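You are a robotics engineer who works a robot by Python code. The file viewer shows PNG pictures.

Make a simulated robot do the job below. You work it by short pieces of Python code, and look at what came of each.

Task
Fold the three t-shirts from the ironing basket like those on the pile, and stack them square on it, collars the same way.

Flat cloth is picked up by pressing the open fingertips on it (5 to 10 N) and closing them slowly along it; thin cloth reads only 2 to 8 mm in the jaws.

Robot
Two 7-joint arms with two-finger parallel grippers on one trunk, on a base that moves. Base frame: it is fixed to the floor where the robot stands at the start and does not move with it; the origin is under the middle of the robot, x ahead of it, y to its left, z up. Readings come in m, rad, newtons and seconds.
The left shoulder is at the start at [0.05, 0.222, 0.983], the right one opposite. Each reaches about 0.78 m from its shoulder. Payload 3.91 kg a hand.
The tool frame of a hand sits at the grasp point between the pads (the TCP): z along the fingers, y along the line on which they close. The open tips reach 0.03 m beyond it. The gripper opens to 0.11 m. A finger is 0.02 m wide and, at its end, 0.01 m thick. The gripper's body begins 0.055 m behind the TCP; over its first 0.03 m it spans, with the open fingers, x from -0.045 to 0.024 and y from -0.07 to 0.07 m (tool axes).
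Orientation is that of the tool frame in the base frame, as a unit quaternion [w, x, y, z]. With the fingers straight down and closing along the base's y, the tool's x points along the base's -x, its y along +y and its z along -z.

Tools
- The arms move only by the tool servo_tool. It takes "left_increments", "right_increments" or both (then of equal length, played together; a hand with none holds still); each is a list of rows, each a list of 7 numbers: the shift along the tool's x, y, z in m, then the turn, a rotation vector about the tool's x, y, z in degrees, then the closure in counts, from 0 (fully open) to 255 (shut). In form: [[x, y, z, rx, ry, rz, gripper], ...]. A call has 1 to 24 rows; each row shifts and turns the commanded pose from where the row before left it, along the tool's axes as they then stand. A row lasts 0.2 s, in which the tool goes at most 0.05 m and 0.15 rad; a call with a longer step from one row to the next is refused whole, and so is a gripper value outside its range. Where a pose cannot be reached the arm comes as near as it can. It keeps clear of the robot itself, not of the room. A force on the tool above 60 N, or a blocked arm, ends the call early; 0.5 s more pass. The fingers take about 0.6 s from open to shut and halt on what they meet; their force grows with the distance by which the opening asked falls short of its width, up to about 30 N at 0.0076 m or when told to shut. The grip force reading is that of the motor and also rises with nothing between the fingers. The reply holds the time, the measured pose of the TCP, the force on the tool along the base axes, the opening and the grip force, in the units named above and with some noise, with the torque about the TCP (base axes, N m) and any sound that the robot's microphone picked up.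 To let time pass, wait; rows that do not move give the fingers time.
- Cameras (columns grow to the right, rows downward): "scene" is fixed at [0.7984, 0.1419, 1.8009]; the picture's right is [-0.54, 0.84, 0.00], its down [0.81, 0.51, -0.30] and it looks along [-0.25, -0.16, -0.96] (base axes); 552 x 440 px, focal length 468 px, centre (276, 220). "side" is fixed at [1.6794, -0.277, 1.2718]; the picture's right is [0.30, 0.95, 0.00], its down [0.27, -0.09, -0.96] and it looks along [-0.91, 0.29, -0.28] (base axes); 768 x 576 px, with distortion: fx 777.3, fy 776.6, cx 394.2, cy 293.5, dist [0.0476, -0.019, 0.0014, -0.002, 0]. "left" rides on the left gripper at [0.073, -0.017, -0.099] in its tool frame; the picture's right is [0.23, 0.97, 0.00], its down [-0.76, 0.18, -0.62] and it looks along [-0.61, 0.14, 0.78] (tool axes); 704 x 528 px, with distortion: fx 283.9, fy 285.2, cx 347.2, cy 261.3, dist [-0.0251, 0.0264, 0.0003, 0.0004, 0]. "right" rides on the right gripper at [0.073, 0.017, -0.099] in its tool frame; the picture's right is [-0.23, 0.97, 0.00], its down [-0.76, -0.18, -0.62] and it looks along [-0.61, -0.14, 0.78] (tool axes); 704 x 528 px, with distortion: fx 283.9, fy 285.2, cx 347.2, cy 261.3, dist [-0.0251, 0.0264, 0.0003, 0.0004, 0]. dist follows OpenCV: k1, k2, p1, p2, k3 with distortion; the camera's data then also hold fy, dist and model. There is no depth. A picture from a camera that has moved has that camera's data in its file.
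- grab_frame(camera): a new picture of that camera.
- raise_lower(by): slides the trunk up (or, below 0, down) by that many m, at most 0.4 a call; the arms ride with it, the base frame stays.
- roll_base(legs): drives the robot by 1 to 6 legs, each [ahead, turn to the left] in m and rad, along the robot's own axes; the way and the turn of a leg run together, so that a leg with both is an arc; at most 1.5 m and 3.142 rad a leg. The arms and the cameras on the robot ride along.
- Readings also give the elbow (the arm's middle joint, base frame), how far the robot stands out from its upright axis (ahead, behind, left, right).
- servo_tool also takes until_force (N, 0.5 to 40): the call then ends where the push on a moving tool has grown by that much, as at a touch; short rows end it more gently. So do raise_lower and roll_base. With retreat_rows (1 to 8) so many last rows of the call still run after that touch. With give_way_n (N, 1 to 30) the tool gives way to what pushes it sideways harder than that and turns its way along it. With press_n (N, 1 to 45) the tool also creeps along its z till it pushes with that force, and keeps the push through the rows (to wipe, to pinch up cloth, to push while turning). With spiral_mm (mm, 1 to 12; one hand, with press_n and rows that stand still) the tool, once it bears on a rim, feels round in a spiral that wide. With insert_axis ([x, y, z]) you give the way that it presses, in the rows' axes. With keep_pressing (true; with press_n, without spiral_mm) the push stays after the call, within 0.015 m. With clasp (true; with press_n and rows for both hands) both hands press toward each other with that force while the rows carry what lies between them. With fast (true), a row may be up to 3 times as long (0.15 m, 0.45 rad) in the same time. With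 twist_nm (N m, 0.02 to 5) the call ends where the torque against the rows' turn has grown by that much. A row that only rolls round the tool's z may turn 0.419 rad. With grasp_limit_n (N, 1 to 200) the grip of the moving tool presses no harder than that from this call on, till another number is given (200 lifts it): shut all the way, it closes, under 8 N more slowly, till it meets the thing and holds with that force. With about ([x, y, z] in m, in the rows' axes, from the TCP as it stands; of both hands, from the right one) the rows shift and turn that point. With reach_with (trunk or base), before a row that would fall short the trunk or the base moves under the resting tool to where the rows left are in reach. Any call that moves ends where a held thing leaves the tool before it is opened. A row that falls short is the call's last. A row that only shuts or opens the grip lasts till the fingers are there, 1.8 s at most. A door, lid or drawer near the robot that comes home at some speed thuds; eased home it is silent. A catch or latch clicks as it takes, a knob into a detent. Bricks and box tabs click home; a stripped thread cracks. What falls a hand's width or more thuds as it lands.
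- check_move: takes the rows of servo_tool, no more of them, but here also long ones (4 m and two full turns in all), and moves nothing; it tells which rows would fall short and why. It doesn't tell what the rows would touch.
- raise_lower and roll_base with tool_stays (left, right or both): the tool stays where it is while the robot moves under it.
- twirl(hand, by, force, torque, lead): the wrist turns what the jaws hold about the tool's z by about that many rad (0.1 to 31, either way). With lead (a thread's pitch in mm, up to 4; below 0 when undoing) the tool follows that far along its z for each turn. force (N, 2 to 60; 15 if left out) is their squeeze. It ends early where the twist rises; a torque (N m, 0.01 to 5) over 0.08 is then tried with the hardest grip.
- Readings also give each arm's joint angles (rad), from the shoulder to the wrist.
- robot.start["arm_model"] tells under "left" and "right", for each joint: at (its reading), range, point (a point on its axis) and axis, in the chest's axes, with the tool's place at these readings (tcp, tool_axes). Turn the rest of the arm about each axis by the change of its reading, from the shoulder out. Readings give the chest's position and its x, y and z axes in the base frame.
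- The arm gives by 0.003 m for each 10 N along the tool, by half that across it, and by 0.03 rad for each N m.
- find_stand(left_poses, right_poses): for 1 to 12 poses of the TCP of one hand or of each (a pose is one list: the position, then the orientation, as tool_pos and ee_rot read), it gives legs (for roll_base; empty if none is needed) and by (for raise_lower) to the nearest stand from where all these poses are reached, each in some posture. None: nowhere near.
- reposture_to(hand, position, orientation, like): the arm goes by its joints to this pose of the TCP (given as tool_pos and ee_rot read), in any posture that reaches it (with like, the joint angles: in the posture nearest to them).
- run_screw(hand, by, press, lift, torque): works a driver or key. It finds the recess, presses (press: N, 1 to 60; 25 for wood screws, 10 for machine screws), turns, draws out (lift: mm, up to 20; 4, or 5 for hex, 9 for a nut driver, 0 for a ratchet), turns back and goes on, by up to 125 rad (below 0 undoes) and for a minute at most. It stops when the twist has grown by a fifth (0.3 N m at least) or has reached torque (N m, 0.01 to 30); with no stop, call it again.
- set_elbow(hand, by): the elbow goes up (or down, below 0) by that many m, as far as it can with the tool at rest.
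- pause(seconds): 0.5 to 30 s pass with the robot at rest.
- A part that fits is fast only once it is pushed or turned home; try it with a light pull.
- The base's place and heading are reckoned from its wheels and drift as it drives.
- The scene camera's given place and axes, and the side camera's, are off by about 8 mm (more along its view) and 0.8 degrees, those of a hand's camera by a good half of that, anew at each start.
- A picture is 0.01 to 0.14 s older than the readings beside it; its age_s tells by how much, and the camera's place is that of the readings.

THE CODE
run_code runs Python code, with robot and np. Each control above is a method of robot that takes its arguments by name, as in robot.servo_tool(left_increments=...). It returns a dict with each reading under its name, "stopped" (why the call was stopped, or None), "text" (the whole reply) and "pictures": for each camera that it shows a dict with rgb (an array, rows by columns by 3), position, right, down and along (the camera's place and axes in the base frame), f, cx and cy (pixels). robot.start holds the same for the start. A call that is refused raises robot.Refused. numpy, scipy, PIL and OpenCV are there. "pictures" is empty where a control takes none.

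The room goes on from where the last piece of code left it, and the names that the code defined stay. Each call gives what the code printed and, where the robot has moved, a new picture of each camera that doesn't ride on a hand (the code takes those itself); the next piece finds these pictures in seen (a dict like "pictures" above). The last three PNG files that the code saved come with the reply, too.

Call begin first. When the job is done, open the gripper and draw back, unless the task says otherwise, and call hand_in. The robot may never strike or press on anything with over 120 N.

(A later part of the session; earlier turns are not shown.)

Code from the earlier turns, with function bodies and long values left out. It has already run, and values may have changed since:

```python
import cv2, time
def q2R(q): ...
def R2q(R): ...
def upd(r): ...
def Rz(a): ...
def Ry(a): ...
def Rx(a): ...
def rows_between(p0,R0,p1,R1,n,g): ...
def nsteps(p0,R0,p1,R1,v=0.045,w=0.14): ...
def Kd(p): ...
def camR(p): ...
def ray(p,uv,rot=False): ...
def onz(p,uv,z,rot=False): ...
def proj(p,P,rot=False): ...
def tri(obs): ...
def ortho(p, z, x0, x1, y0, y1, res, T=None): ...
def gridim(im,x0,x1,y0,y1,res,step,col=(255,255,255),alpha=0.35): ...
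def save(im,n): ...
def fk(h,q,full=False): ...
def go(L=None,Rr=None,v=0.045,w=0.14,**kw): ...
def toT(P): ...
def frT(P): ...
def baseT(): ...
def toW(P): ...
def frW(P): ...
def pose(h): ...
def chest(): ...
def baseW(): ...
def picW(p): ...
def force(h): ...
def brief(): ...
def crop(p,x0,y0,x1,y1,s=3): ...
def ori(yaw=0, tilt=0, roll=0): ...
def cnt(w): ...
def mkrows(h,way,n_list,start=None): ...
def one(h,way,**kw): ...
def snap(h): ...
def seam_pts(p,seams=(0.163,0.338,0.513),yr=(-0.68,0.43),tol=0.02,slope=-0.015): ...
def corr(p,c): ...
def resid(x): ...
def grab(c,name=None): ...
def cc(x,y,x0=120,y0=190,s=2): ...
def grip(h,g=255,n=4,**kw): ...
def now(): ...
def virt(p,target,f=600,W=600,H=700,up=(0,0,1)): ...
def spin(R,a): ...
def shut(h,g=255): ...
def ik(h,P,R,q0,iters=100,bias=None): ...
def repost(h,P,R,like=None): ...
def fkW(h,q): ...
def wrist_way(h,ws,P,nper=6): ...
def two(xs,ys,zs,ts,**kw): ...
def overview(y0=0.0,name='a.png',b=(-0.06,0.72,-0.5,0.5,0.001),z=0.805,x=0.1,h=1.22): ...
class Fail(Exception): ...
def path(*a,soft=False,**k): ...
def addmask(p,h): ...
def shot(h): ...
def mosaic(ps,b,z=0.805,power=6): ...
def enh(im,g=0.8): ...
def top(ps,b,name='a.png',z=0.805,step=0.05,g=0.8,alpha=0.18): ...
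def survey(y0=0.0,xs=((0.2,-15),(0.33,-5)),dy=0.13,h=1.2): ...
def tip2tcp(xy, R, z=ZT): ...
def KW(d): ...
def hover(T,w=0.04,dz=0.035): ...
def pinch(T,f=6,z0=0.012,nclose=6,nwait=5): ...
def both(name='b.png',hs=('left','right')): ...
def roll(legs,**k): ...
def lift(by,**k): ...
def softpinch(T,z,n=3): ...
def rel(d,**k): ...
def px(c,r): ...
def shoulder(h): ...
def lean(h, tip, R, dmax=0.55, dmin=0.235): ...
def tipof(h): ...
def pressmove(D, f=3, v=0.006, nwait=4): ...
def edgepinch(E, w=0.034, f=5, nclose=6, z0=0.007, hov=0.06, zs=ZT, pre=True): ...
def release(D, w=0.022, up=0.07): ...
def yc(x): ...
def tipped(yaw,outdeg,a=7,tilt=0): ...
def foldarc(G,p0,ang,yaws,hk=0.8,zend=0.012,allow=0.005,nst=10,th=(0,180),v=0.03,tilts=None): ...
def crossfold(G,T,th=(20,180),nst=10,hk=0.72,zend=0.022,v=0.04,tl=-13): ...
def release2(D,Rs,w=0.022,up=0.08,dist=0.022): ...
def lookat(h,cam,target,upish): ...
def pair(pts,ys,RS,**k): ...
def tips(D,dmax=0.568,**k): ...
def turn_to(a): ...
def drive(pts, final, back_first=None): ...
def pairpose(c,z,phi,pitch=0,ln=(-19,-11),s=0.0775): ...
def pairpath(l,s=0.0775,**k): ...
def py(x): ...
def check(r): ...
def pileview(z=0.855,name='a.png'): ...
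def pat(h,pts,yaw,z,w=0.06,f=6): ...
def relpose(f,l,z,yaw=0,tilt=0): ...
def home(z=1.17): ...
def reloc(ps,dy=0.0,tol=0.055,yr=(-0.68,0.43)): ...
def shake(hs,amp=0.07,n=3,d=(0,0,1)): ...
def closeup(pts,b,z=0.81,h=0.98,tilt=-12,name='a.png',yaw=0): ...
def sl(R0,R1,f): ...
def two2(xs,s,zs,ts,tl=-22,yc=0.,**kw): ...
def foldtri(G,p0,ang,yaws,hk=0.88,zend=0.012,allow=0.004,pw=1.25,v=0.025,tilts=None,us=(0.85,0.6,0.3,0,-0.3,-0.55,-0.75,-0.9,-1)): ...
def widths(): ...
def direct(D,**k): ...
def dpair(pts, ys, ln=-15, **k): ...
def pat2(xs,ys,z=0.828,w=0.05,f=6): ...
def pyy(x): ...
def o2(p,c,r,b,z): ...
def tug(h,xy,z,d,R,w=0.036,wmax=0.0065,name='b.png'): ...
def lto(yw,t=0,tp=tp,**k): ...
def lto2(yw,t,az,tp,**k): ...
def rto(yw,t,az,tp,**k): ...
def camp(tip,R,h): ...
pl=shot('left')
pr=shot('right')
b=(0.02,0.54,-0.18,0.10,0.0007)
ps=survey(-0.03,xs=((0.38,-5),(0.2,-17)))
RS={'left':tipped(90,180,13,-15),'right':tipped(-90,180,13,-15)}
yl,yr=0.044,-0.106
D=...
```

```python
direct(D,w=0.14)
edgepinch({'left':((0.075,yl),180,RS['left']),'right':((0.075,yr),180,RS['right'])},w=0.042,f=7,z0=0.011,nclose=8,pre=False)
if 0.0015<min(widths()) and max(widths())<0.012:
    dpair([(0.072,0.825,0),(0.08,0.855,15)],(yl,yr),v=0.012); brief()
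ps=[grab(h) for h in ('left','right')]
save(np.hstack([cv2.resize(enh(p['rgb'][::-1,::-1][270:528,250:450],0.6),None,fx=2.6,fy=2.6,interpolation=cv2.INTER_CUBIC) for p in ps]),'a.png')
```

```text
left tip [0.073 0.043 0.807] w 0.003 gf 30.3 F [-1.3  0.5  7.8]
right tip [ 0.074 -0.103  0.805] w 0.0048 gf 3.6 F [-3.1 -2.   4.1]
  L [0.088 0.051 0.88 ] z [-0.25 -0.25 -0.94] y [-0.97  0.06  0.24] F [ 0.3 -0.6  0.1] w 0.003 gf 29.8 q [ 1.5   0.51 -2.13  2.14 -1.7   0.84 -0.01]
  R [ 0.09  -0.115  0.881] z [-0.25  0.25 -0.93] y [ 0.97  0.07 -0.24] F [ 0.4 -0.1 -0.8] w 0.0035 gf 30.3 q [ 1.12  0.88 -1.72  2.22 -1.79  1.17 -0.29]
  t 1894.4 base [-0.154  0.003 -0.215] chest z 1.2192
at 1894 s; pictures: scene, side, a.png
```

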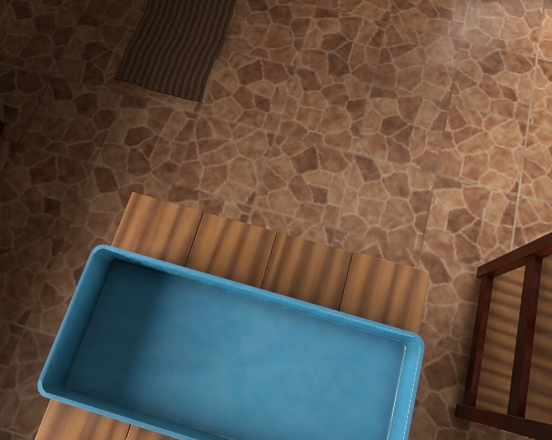

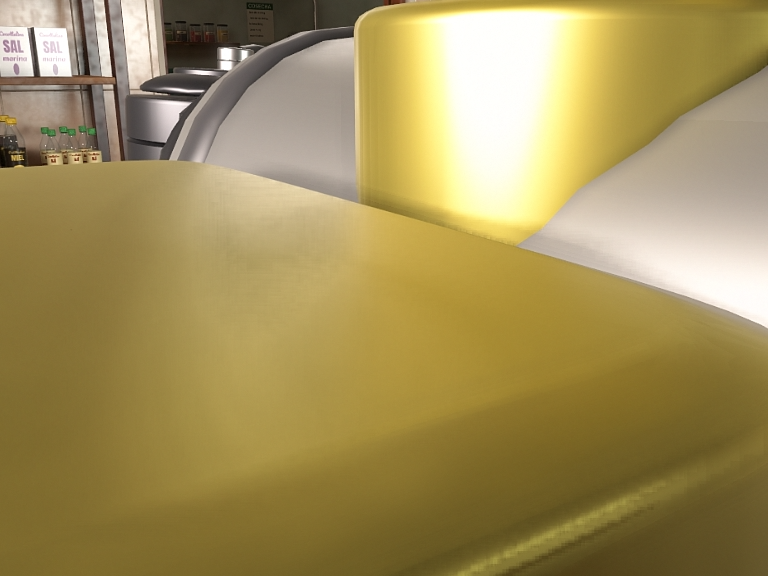

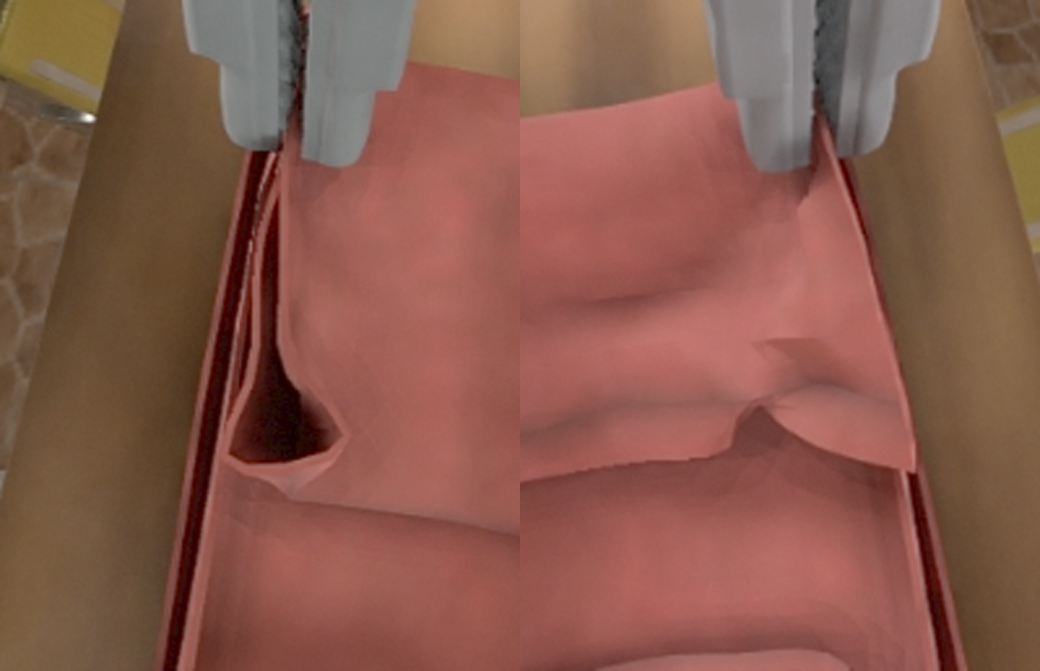

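```python
dpair([(0.04,0.872,15),(0.055,0.902,12),(0.13,0.952,5),(0.20,0.98,0)],(yl,yr),v=0.018); brief()
upd(robot.pause(seconds=0.5))
ps=[shot('left'),shot('right')]
top(ps,(0.15,0.58,-0.22,0.18,0.0006),z=0.812,step=0.02);
```

```text
L [0.203 0.052 1.007] z [-0.01 -0.26 -0.97] y [-1.    0.    0.01] F [ 0.6 -0.2  0.7] w 0.003 gf 30.0 q [ 1.78  0.59 -1.92  2.07 -1.48  1.03 -0.14]
  R [ 0.199 -0.113  1.009] z [-0.    0.26 -0.97] y [ 1.  0. -0.] F [-0.3 -0.6  0. ] w 0.0035 gf 29.8 q [ 1.39  0.86 -1.48  2.16 -1.62  1.34 -0.3 ]
  t 1898.0 base [-0.154  0.003 -0.215] chest z 1.225
at 1899 s; pictures: scene, side, a.png
```

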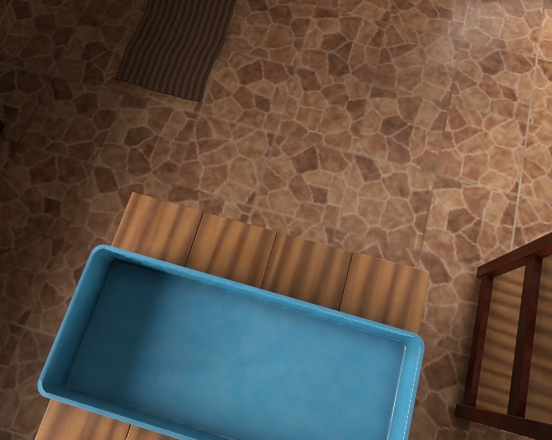

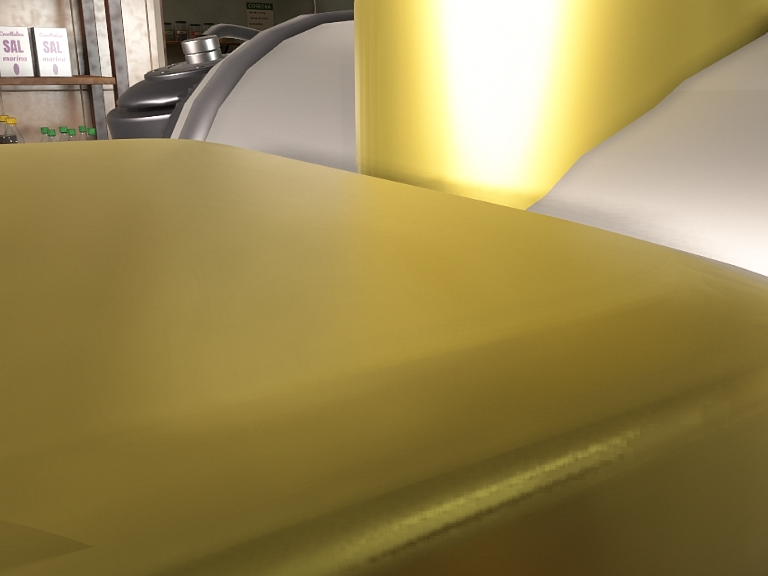

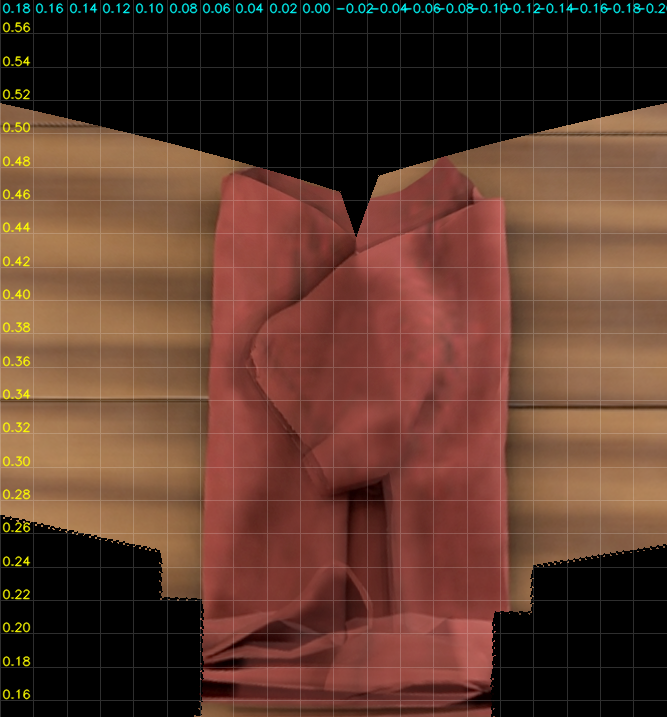

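```python
dpair([(0.25,0.996,0,-0.001)],(yl,yr),v=0.018)
lift(-0.11,tool_stays='both')
dpair([(0.305,0.955,0,-0.002),(0.375,0.888,0,-0.003),(0.428,0.843,-2,-0.003),(0.457,0.828,-4,-0.003)],(yl,yr),v=0.018); brief(); both('a.png');
```

```text
L [0.454 0.047 0.857] z [ 0.06 -0.26 -0.96] y [-1.   -0.01 -0.06] F [-0.2  0.8  0.4] w 0.003 gf 29.4 q [ 1.5   0.11 -1.77  0.68 -1.26  1.19 -1.04]
  R [ 0.454 -0.117  0.855] z [ 0.07  0.26 -0.96] y [ 1.   -0.02  0.06] F [-0.8  1.2  0.8] w 0.0035 gf 29.6 q [ 1.38  0.29 -1.44  0.8  -1.55  1.32 -1.1 ]
  t 1906.4 base [-0.154  0.003 -0.215] chest z 1.1138
at 1907 s; pictures: scene, side, a.png
```

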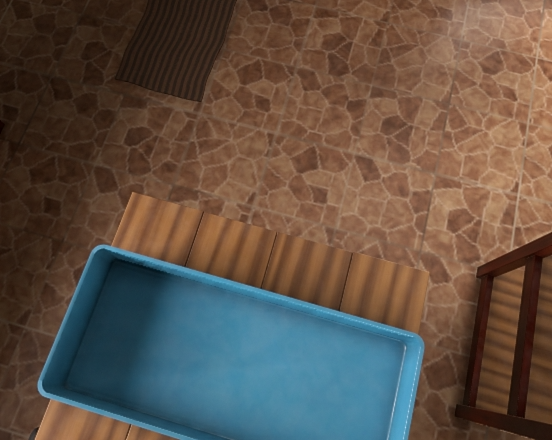

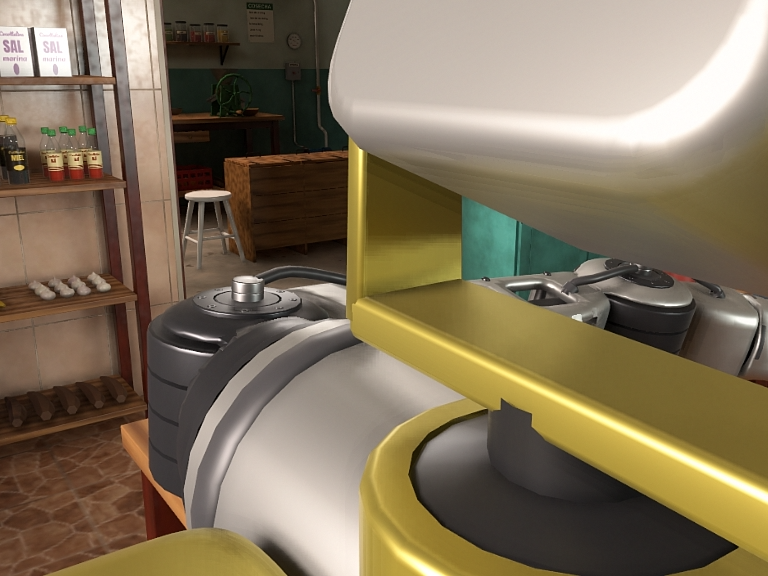

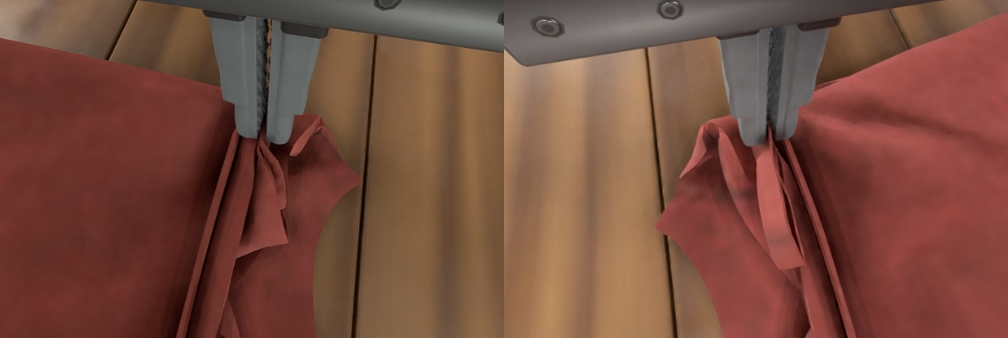

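```python
dpair([(0.462,0.826,-5,-0.003)],(yl,yr),v=0.008,soft=True)
shut(['left','right'],cnt(0.022))
tips({'left':[([0.487,yl-0.003,0.826],ori(90,-15)),([0.497,yl-0.003,0.85],ori(90,-15)),([0.48,0.06,0.93],ori(90,-15))],'right':[([0.487,yr-0.003,0.826],ori(-90,-15)),([0.497,yr-0.003,0.85],ori(-90,-15)),([0.48,-0.13,0.93],ori(-90,-15))]},v=[0.01,0.02,0.04])
path(L=[([0.38,0.11,1.05],ori(45,-10),0)],Rr=[([0.38,-0.17,1.05],ori(-45,-10),0)],w=0.145)
ps=survey(-0.033,xs=((0.37,-10),),dy=0.11,h=1.08)
top(ps,(0.22,0.55,-0.19,0.13,0.0005),z=0.817,step=0.02);
```

```text
at 1914 s; pictures: scene, side, a.png
```

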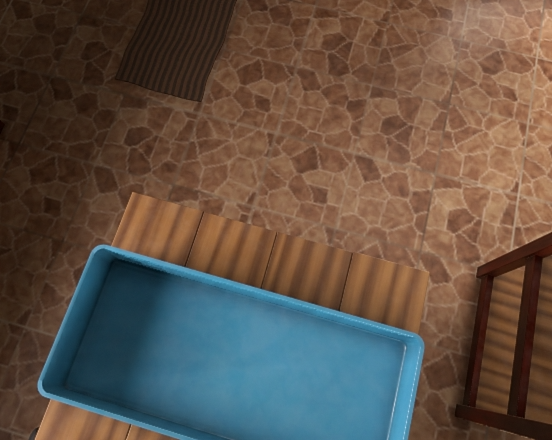

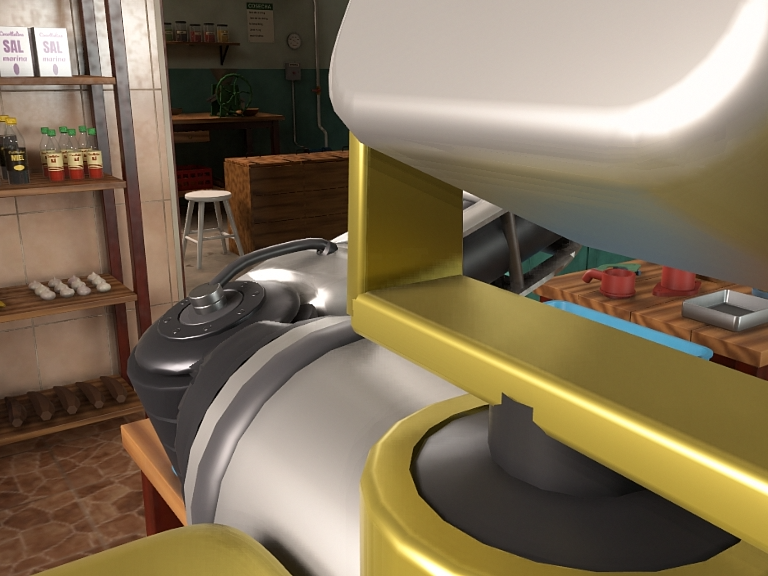

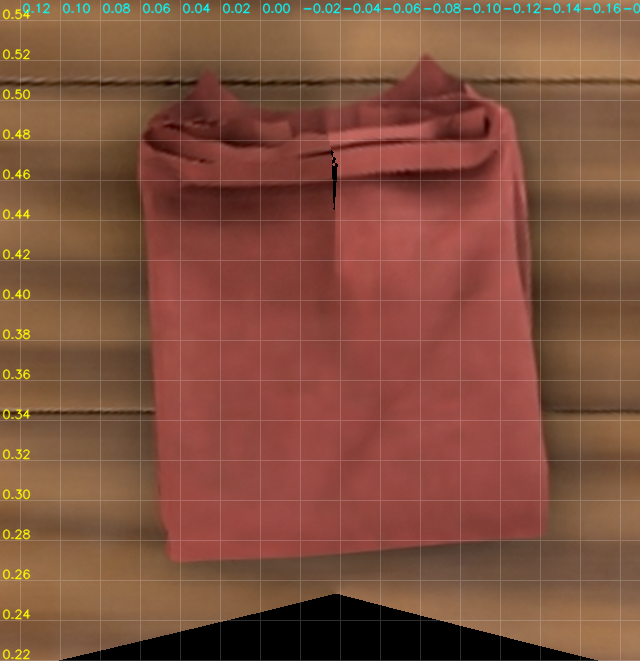

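```python
path(L=[([0.36,0.08,1.05],ori(40,0),0)],Rr=[([0.25,-0.30,1.08],ori(0,0),0)],w=0.145)
tips({'left':[([0.47,-0.04,0.89],ori(90,0),0)]},w=0.145); upd(robot.pause(seconds=0.5)); pa=grab('left')
path(L=[([0.3,0.10,1.05],ori(40,0),0),([0.25,0.28,1.08],ori(0,0),0)],w=0.145)
tips({'right':[([0.36,-0.12,1.02],ori(-40,0),0),([0.47,-0.03,0.89],ori(-90,0),0)]},w=0.145); upd(robot.pause(seconds=0.5)); pb=grab('right')
va=virt(pa,[0.46,-0.02,0.815],f=600,W=900,H=450); vb=virt(pb,[0.46,-0.05,0.815],f=600,W=900,H=450)
save(np.vstack([enh(v['rgb'],0.7) for v in (va,vb)]),'a.png')
```

```text
at 1925 s; pictures: scene, side, a.png
```

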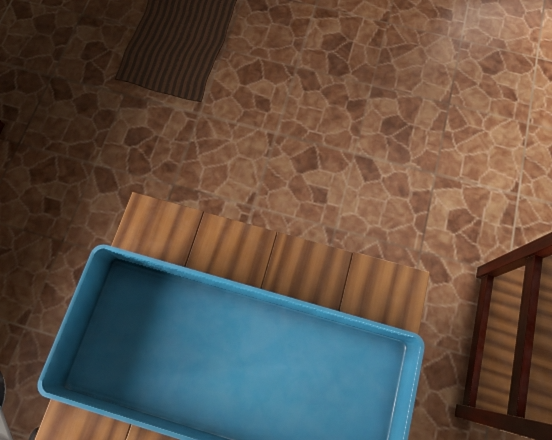

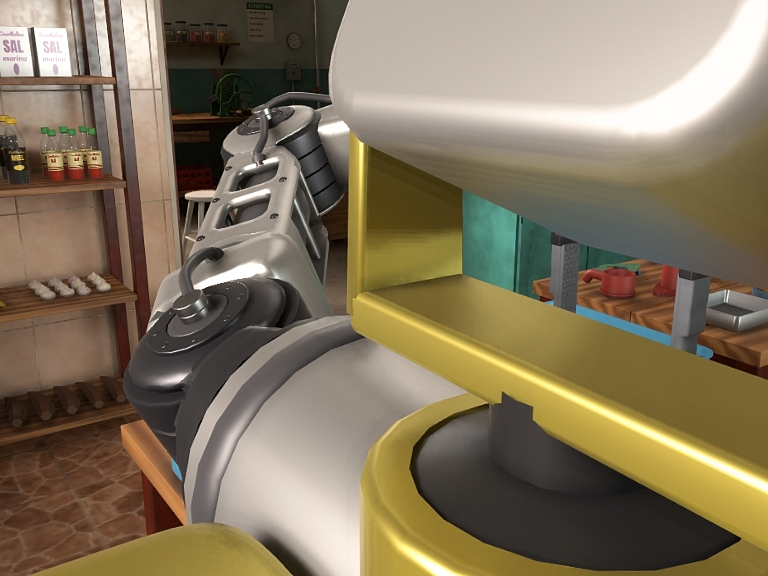

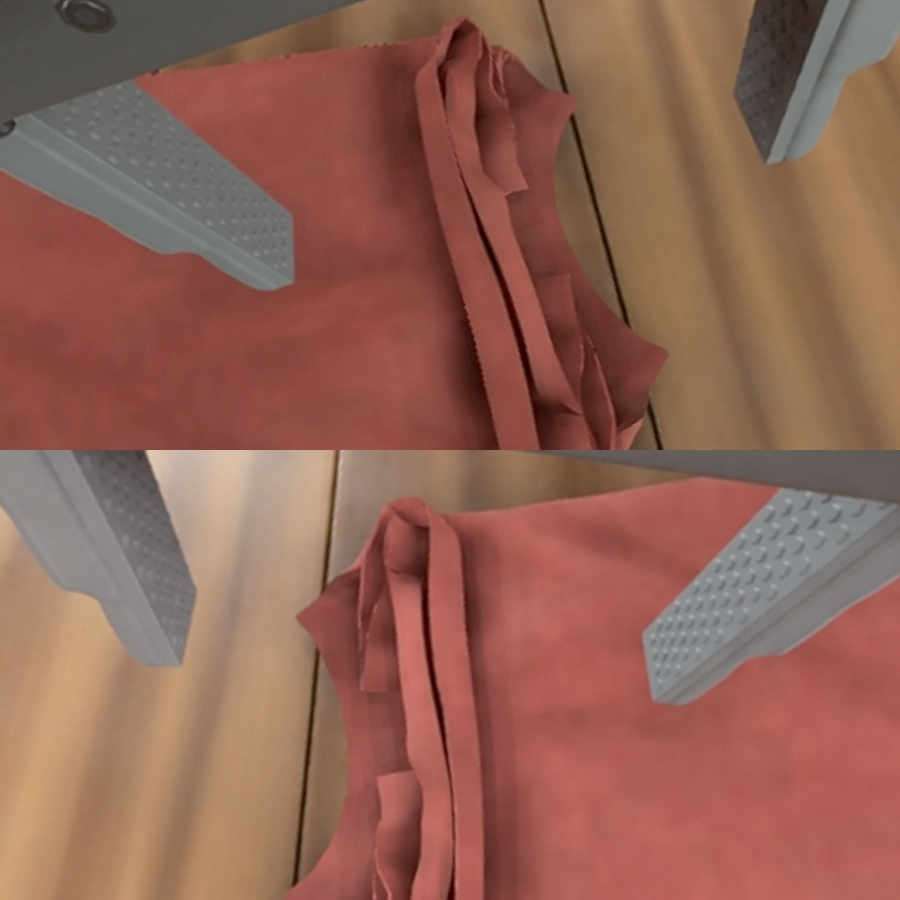

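```python
tips({'right':[([0.43,-0.06,0.93],ori(-30,0),cnt(0.075)),([0.43,-0.035,0.87],ori(3,8))]},w=0.145)
direct({'left':[([0.27,0.10,0.92],ori(85,-30),255),([0.29,0.033,0.84],ori(90,-33)),([0.29,0.033,0.814],ori(90,-33))]},v=[0.045,0.03,0.012],w=0.145)
print(force('left'),force('right'))
one('left',[(None,)],n=[4],press_n=4,keep_pressing=True); print(tipof('left'),force('left'))
tips({'right':[([0.432,-0.035,0.8165],ori(3,10)),([0.47,-0.032,0.8165],ori(3,12)),([0.505,-0.03,0.8175],ori(3,15)),([0.512,-0.03,0.85],ori(3,15)),([0.47,-0.03,0.92],ori(3,5))]},v=[0.015,0.007,0.007,0.02,0.04]); brief()
upd(robot.pause(seconds=0.5)); pb=shot('right'); b=(0.40,0.55,-0.16,0.10,0.0003)
save(gridim(enh(ortho(pb,0.817,*b),0.7),*b,0.02,alpha=.15),'a.png')
```

```text
[-0.243 -0.872  2.   ] [-0.055  0.669  0.   ]
[0.289 0.032 0.813] [0.187 1.002 3.5  ]
  L [0.29  0.048 0.837] z [-0.   -0.55 -0.84] y [-1.  0.  0.] F [-0.9  1.5  3.6] w 0.0 gf 23.5 q [ 1.54  0.63 -1.9   1.71 -1.26  0.74 -0.69]
  R [ 0.465 -0.031  0.951] z [ 0.19  0.03 -0.98] y [-0.05  1.    0.03] F [0.5 0.2 0.1] w 0.0751 gf 0.0 q [ 1.67 -0.   -1.72  0.68 -1.48  1.39 -2.51]
  t 1937.2 base [-0.154  0.003 -0.215] chest z 1.1082
at 1938 s; pictures: scene, side, a.png
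```

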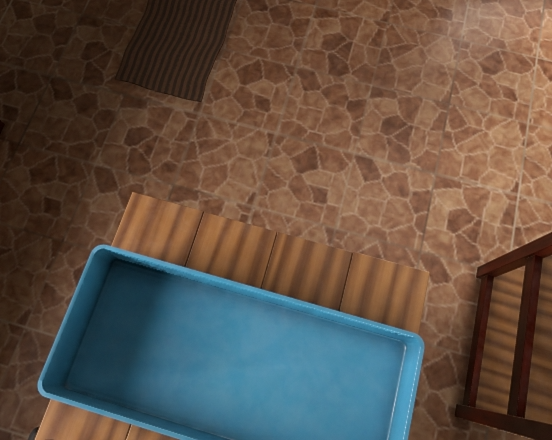

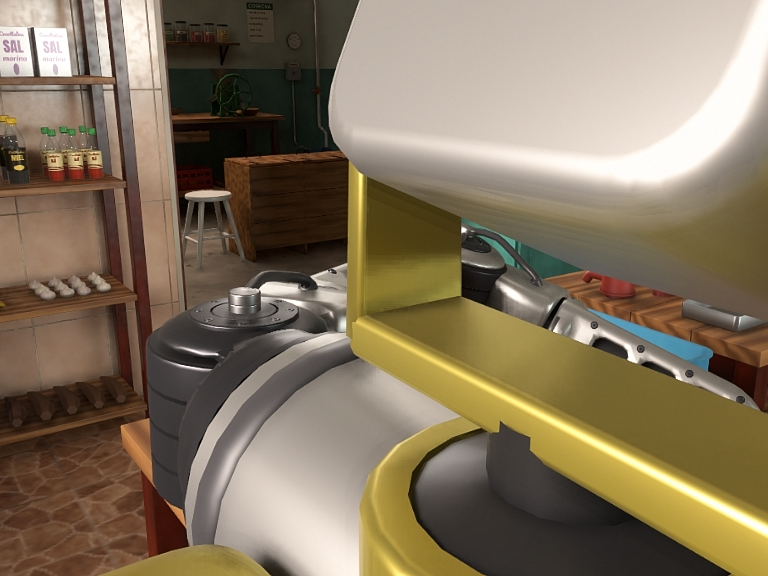

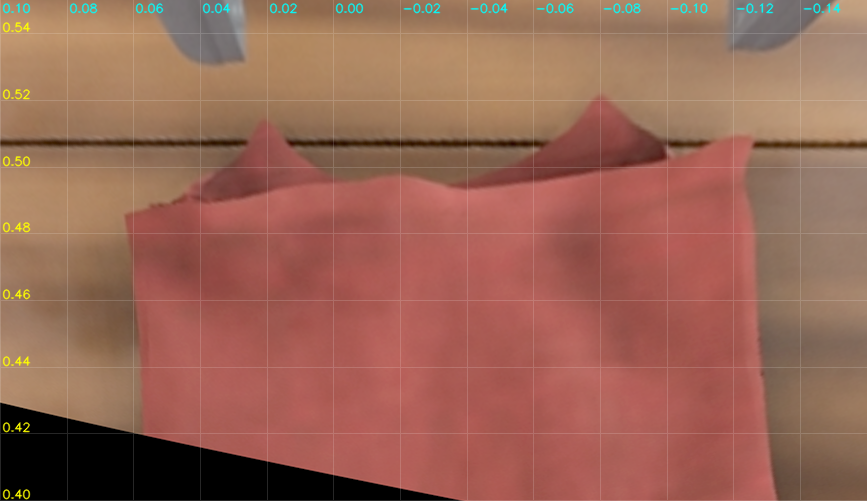

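```python
direct({'left':[([0.29,0.035,0.85],ori(90,-25)),([0.288,0.028,0.84],ori(90,-15)),([0.288,0.028,0.815],ori(90,-15))],
        'right':[([0.34,-0.15,0.92],ori(-60,-15),255),([0.299,-0.125,0.84],ori(-90,-15)),([0.299,-0.125,0.815],ori(-90,-15))]},v=[0.045,0.04,0.012],w=0.145)
pressmove({'left':(-0.088,0.01),'right':(-0.10,0.01)},f=4,v=0.006); brief()
rel({'left':[0,0.01,0.08],'right':[0,-0.01,0.08]},v=0.03)
path(L=[([0.28,0.10,1.05],ori(45,-10),0)],Rr=[([0.28,-0.16,1.05],ori(-45,-10),0)],w=0.145)
ps=survey(-0.035,xs=((0.27,-10),),dy=0.11,h=1.08)
top(ps,(0.15,0.47,-0.20,0.12,0.0005),z=0.817,step=0.02);
```

```text
L [0.198 0.045 0.838] z [ 0.   -0.25 -0.97] y [-1.    0.   -0.01] F [ 1.9 -1.   5.4] w 0.0 gf 23.3 q [ 1.72  0.5  -2.08  2.04 -1.64  0.87 -0.05]
  R [ 0.199 -0.121  0.838] z [ 0.    0.26 -0.97] y [1.   0.01 0.  ] F [ 1.  -0.1  3.4] w 0.0 gf 23.4 q [ 1.51  0.86 -1.86  2.12 -1.7   1.06 -0.31]
  t 1945.9 base [-0.154  0.003 -0.215] chest z 1.1174
at 1951 s; pictures: scene, side, a.png
```

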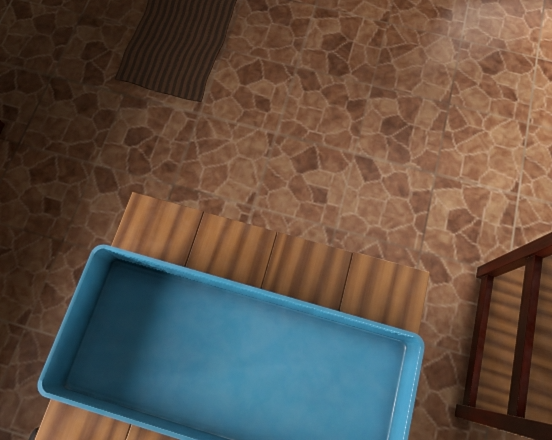

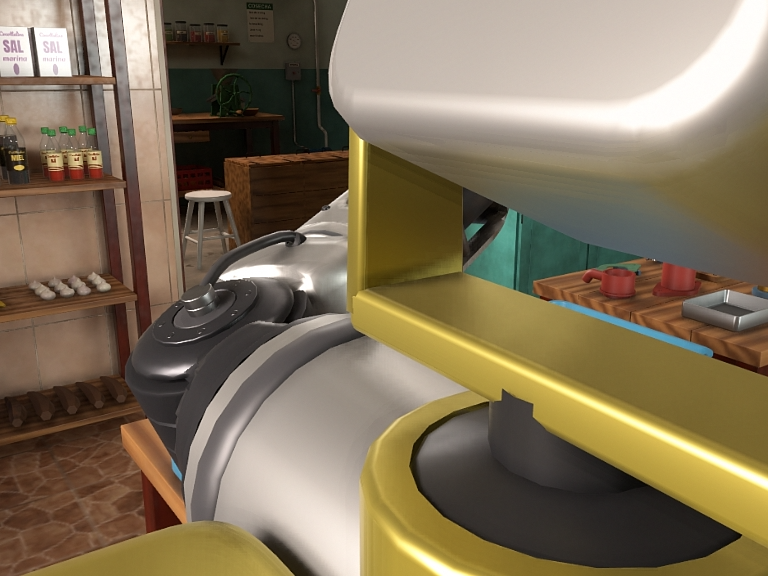

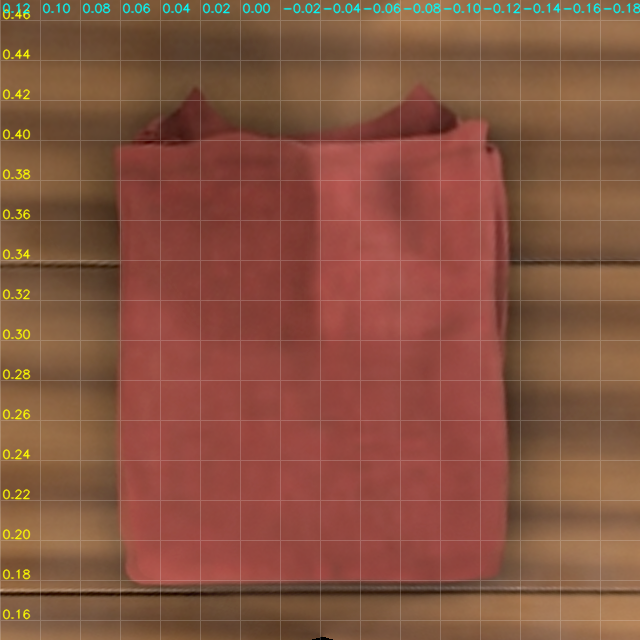

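```python
path(L=[([0.25,0.22,1.05],ori(20,0),0)])
pat('right',[(0.193,-0.052),(0.193,-0.02)],0,0.825,w=0.055)
direct({'left':[([0.25,0.13,0.95],ori(80,-15))],'right':[([0.25,-0.13,0.93],ori(-80,-15))]},w=0.145)
pat2([0.26,0.295],(0.045,-0.118),z=0.826)
path(L=[([0.30,0.10,1.05],ori(45,-10),0)],Rr=[([0.30,-0.16,1.05],ori(-45,-10),0)],w=0.145)
ps=survey(-0.037,xs=((0.29,-10),),dy=0.11,h=1.08)
top(ps,(0.15,0.47,-0.20,0.12,0.0005),z=0.815,step=0.02);
```

```text
[ 0.192 -0.054  0.81 ] [-0.8 -0.2  4.6]
[ 0.192 -0.02   0.81 ] [0.4 0.6 4. ]
[0.258 0.042 0.809] [ 0.259 -0.117  0.808]
[0.296 0.043 0.809] [ 0.295 -0.116  0.809]
at 1974 s; pictures: scene, side, a.png
```

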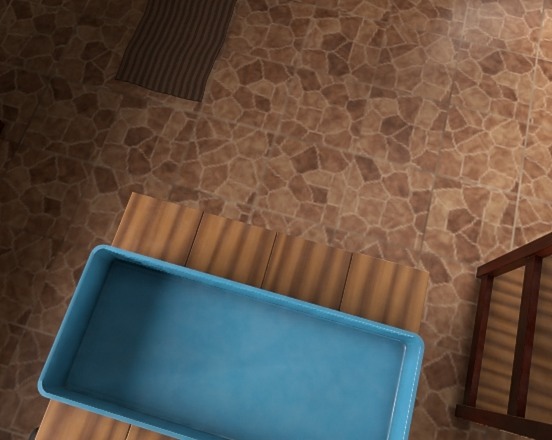

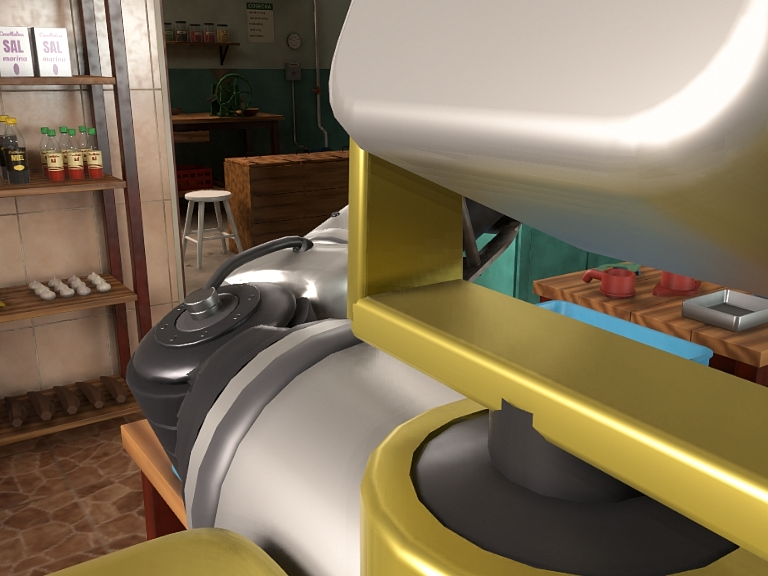

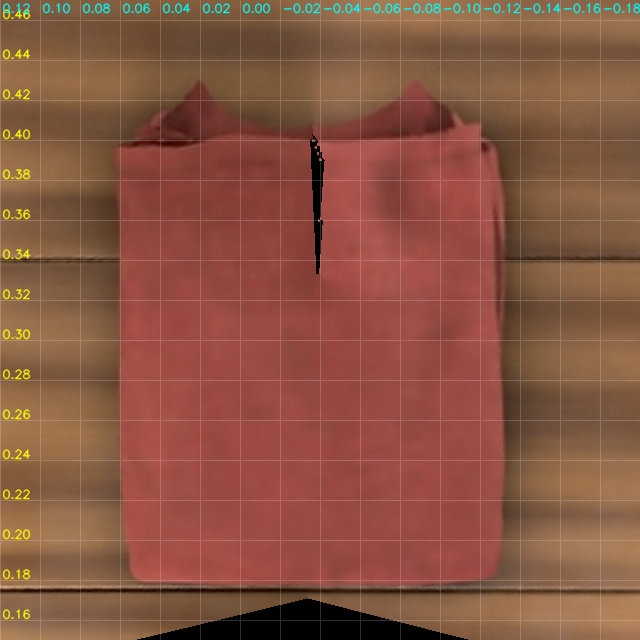

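```python
RS={'left':tipped(90,0,12,-15),'right':tipped(-90,0,12,-15)}
yl,yr=0.041,-0.111; yc=-0.035
direct({'left':[([0.38,0.07,0.92],ori(80,-15),cnt(0.052)),([0.398,yl,0.85],RS['left'])],'right':[([0.38,-0.14,0.92],ori(-80,-15),cnt(0.052)),([0.398,yr,0.85],RS['right'])]},w=0.145)
for h,y in (('left',yl),('right',yr)): print(RS[h][:,2],lean(h,[0.398,y,0.814],RS[h],0.568)[1][:,2])
edgepinch({'left':((0.372,yl),0,RS['left']),'right':((0.372,yr),0,RS['right'])},w=0.052,f=7,z0=0.014,nclose=8,pre=False)
if 0.004<min(widths()) and max(widths())<0.015:
    pairpath([((0.365,yc),0.84,0,-8,(-15,-15))],s=0.076,v=0.012); print(widths())
    pairpath([((0.33,yc),0.90,0,-8,(-15,-15)),((0.27,yc),0.98,0,-4,(-15,-15)),((0.25,yc),1.06,0,0,(-15,-15))],s=0.076,v=0.025); brief()
ps=[grab(h) for h in ('left','right')]
save(np.hstack([cv2.resize(enh(p['rgb'][::-1,::-1][250:528,220:480],0.6),None,fx=2,fy=2,interpolation=cv2.INTER_CUBIC) for p in ps]),'a.png')
```

```text
[-0.201 -0.259 -0.945] [-0.201 -0.259 -0.945]
[-0.201  0.259 -0.945] [-0.201  0.259 -0.945]
left tip [0.372 0.038 0.81 ] w 0.0078 gf 27.9 F [ 1.7 -0.4  7.6]
right tip [ 0.372 -0.108  0.808] w 0.0078 gf 11.3 F [1.5 1.3 6.5]
(0.0073, 0.0069)
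  L [0.253 0.049 1.091] z [-0.   -0.25 -0.97] y [-1. -0.  0.] F [ 0.   0.3 -0.4] w 0.007 gf 27.3 q [ 2.05  0.53 -1.65  1.74 -1.04  1.43 -0.36]
  R [ 0.25  -0.117  1.088] z [-0.    0.26 -0.97] y [ 1. -0. -0.] F [-0.1  0.5  0.4] w 0.0068 gf 6.8 q [ 2.11  0.74 -1.72  1.81 -1.01  1.46 -0.5 ]
  t 1986.2 base [-0.154  0.003 -0.215] chest z 1.114
at 1987 s; pictures: scene, side, a.png
```

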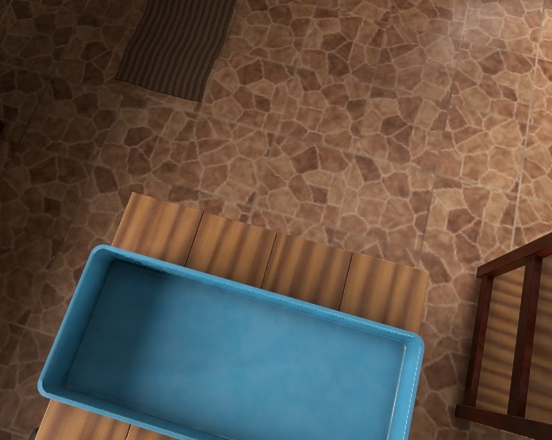

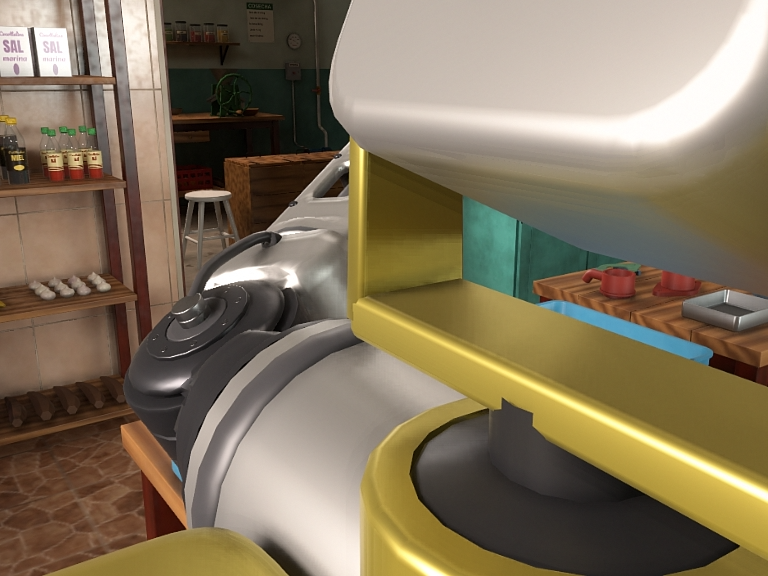

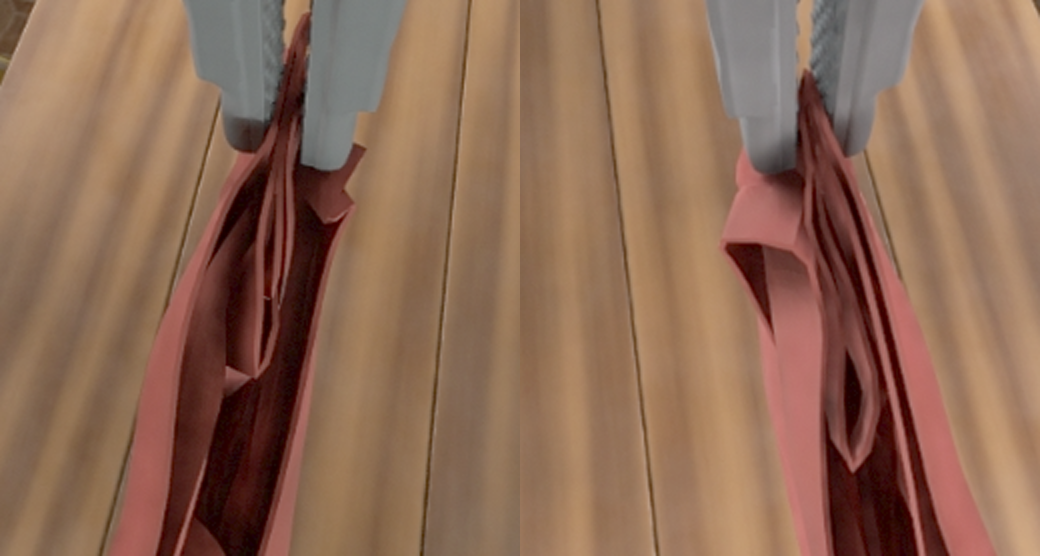

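```python
pairpath([((0.25,-0.004),1.14,0,0,(-15,-15))],s=0.076,v=0.025)
drive([(-0.37,-1.0)],0,back_first=0.22); print(widths())
p=shot('left')
b=(-0.1,0.6,-1.1,-0.5,0.001)
save(gridim(enh(ortho(p,0.80,*b)),*b,0.05,alpha=.2),'a.png')
```

```text
base [-0.379 -0.999 -0.558]
(0.0065, 0.0062)
at 2003 s; pictures: scene, side, a.png
```

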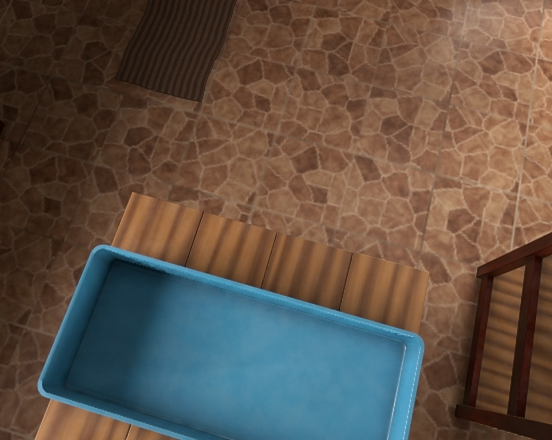

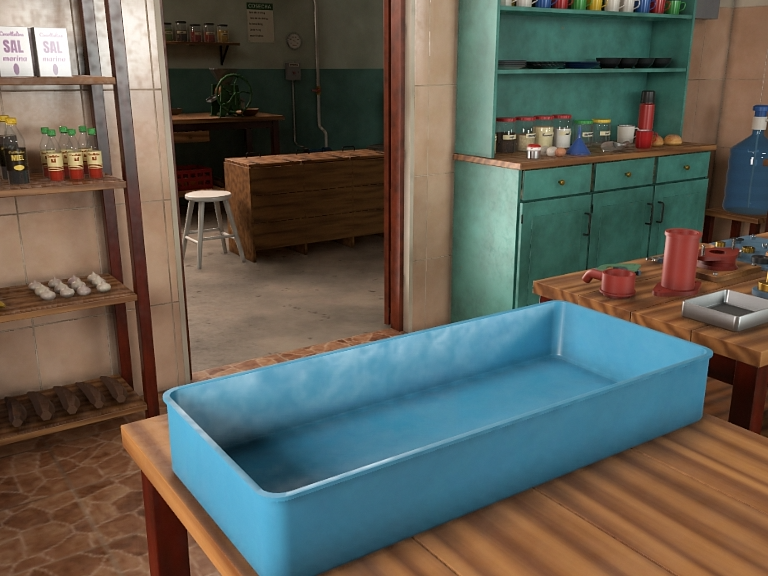

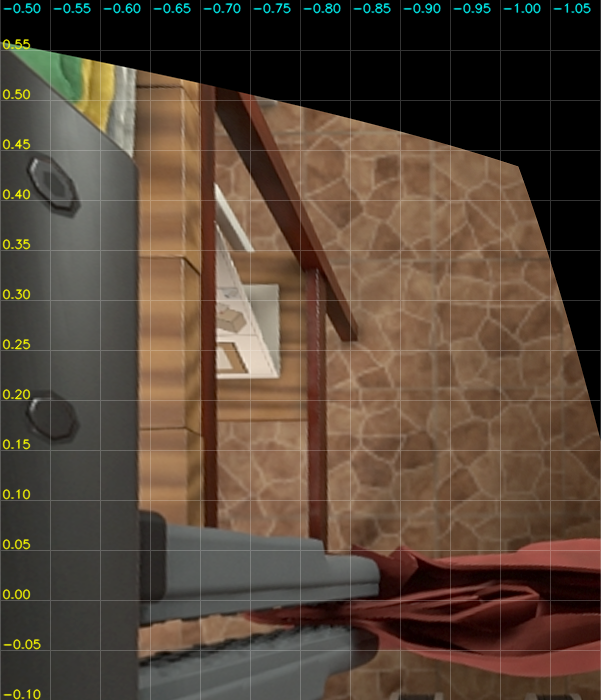

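```python
drive([(0.61,-1.025)],97); print(widths())
x,y,hd=baseW(); roll([[float(min(0.04,-0.992-y)),float(np.radians(98.5-hd))]]); print(baseW())
LT=[((0.62,-0.58),1.14,120,0,(-15,-15)),((0.66,-0.55),1.135,150,0,(-17,-13)),((0.70,-0.535),1.13,178,0,(-19,-11))]
pairpath(LT,s=0.076,dry=True)
pairpath(LT,s=0.076,v=0.03,w=0.1); upd(robot.pause(seconds=0.5)); brief()
pl=shot('left');pr=shot('right')
b=(0.34,0.74,-0.75,-0.35,0.0007)
save(np.hstack([gridim(enh(ortho(x,0.878,*b)),*b,0.02,alpha=.15) for x in (pr,pl)]),'a.png')
```

```text
base [ 0.634 -1.019 98.058]
(0.0065, 0.0057)
[ 0.628 -0.995 98.116]
every row is in reach
  L [ 0.696 -0.621  1.158] z [ 0.01  0.33 -0.94] y [ 1.   -0.03 -0.  ] F [-0.2  0.1 -1.3] w 0.0065 gf 26.6 q [ 2.49 -0.1  -1.78  1.42 -0.94  1.38  1.24]
  R [ 0.702 -0.452  1.159] z [-0.01 -0.2  -0.98] y [-1.    0.03  0.  ] F [-0.5  0.5  0.1] w 0.0056 gf 3.4 q [ 2.08  0.21 -1.82  0.69 -1.02  2.02 -2.44]
  t 2020.2 base [ 0.628 -0.994 98.116] chest z 1.1138
at 2021 s; pictures: scene, side, a.png
```

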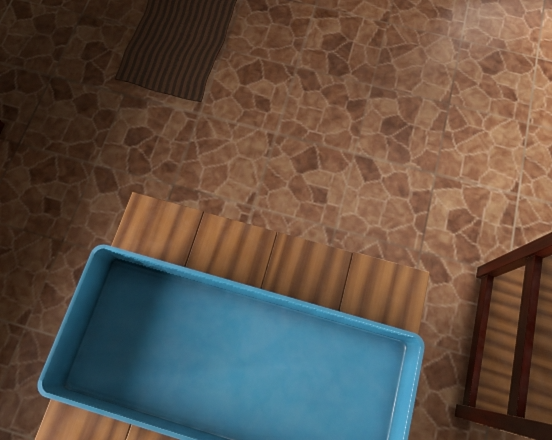

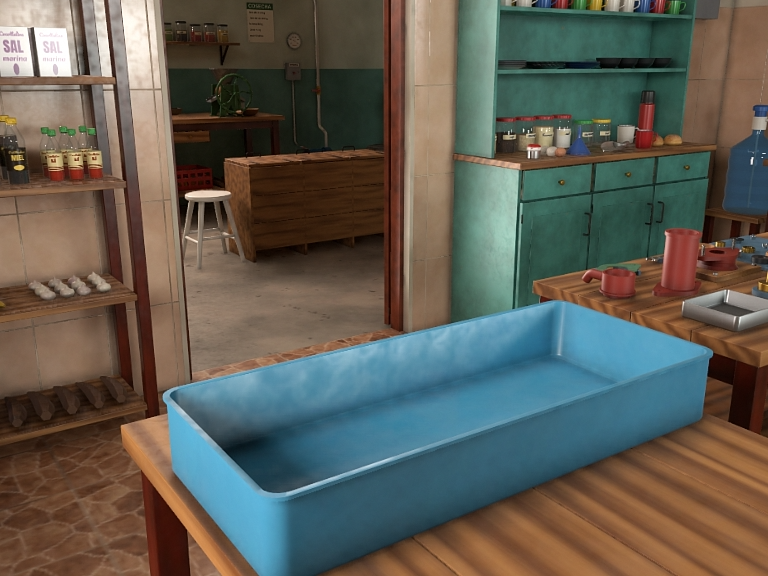

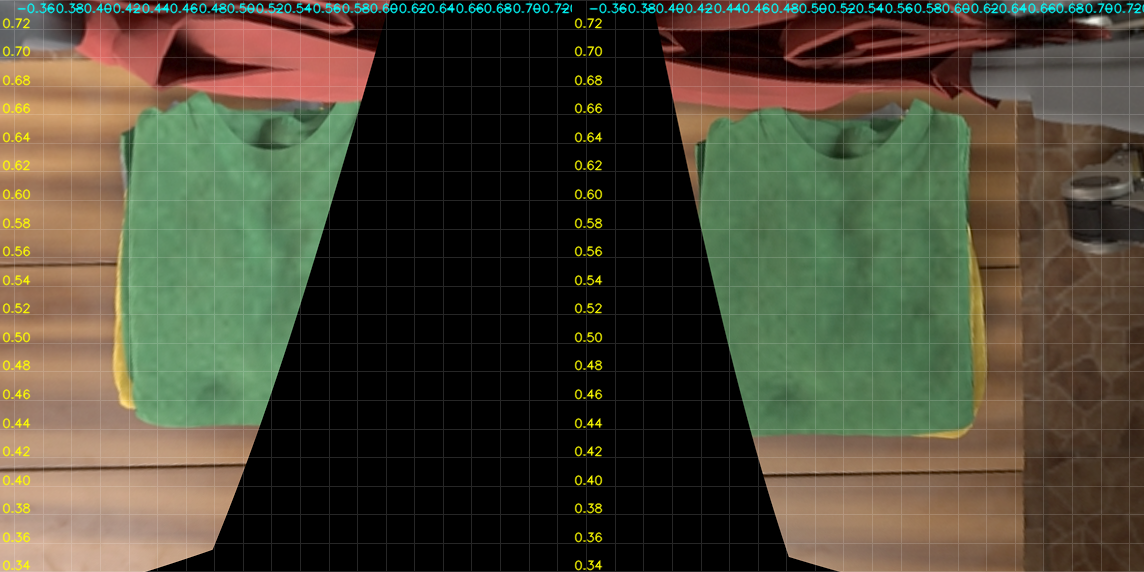

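```python
zt=0.881
def pyy(x): return -0.5325+0.03*(x-0.55)
dy=0.009
L1=[((0.56,-0.53),zt+0.255,178,20,(-21,-9)),((0.428,pyy(0.425)+dy),zt+0.245,181,38,(-23,-6))]
L2=[((0.428,pyy(0.425)+dy),zt+0.208,181,38,(-23,-6))]
L3=[((0.435,pyy(0.43)+dy),zt+0.197,181,38,(-23,-6)),((0.472,pyy(0.47)+dy*0.8),zt+0.178,181,38,(-21,-8)),((0.545,pyy(0.54)+dy*0.5),zt+0.127,182,36,(-18,-11)),((0.597,pyy(0.59)+dy*0.2),zt+0.065,182,33,(-15,-14)),((0.619,pyy(0.62)),zt+0.024,182,30,(-14,-15))]
pairpath(L1+L2+L3,s=0.076,dry=True)
pairpath(L1,s=0.076,v=0.025,w=0.08); upd(robot.pause(seconds=1.0))
pairpath(L2,s=0.076,v=0.012); brief()
pl=shot('left');pr=shot('right')
b=(0.34,0.60,-0.70,-0.36,0.0006)
save(np.hstack([gridim(enh(ortho(x,0.881,*b)),*b,0.02,alpha=.15) for x in (pr,pl)]),'a.png')
```

```text
right hand would fall short: row 2 (row 2: the arm is stretched; short by 0.022 m and 0.052 rad; another posture of the arm reaches the last pose; with reach_with the robot looks for a place from which the rows are in reach)
  !! right hand out of reach, approached as far as the arm can: row 12 (row 12: the arm is stretched; short by 0.011 m and 0.017 rad)
  L [ 0.446 -0.614  1.147] z [-0.57  0.38 -0.73] y [ 0.79  0.01 -0.61] F [-0.2 -0.1 -0.4] w 0.0065 gf 25.9 q [ 2.65  0.26 -2.11  1.92 -1.25  1.6   1.02]
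  R [ 0.456 -0.449  1.151] z [-0.59 -0.11 -0.8 ] y [-0.8  -0.01  0.6 ] F [-0.5 -0.4 -0.8] w 0.0037 gf 29.9 q [ 1.92 -0.22 -1.59  0.27 -0.82  1.55 -2.45]
  t 2023.9 base [ 0.628 -0.994 98.116] chest z 1.114
Traceback (most recent call last):
  File "code257", line 8, in <module>
    pairpath(L1,s=0.076,v=0.025,w=0.08); upd(robot.pause(seconds=1.0))
    ~~~~~~~~^^^^^^^^^^^^^^^^^^^^^^^^^^^
  File "code93", line 11, in pairpath
    P=[pairpose(*e,s=s) for e in l]; return path(L=[p['left'] for p in P],Rr=[p['right'] for p in P],**k)
                                            ~~~~^^^^^^^^^^^^^^^^^^^^^^^^^^^^^^^^^^^^^^^^^^^^^^^^^^^^^^^^^
  File "code41", line 6, in path
    if ok is False and not soft and 'until_force' not in k: brief(); raise Fail('move fell short')
                                                                     ^^^^^^^^^^^^^^^^^^^^^^^^^^^^^
Fail: move fell short
at 2024 s; pictures: scene, side
```

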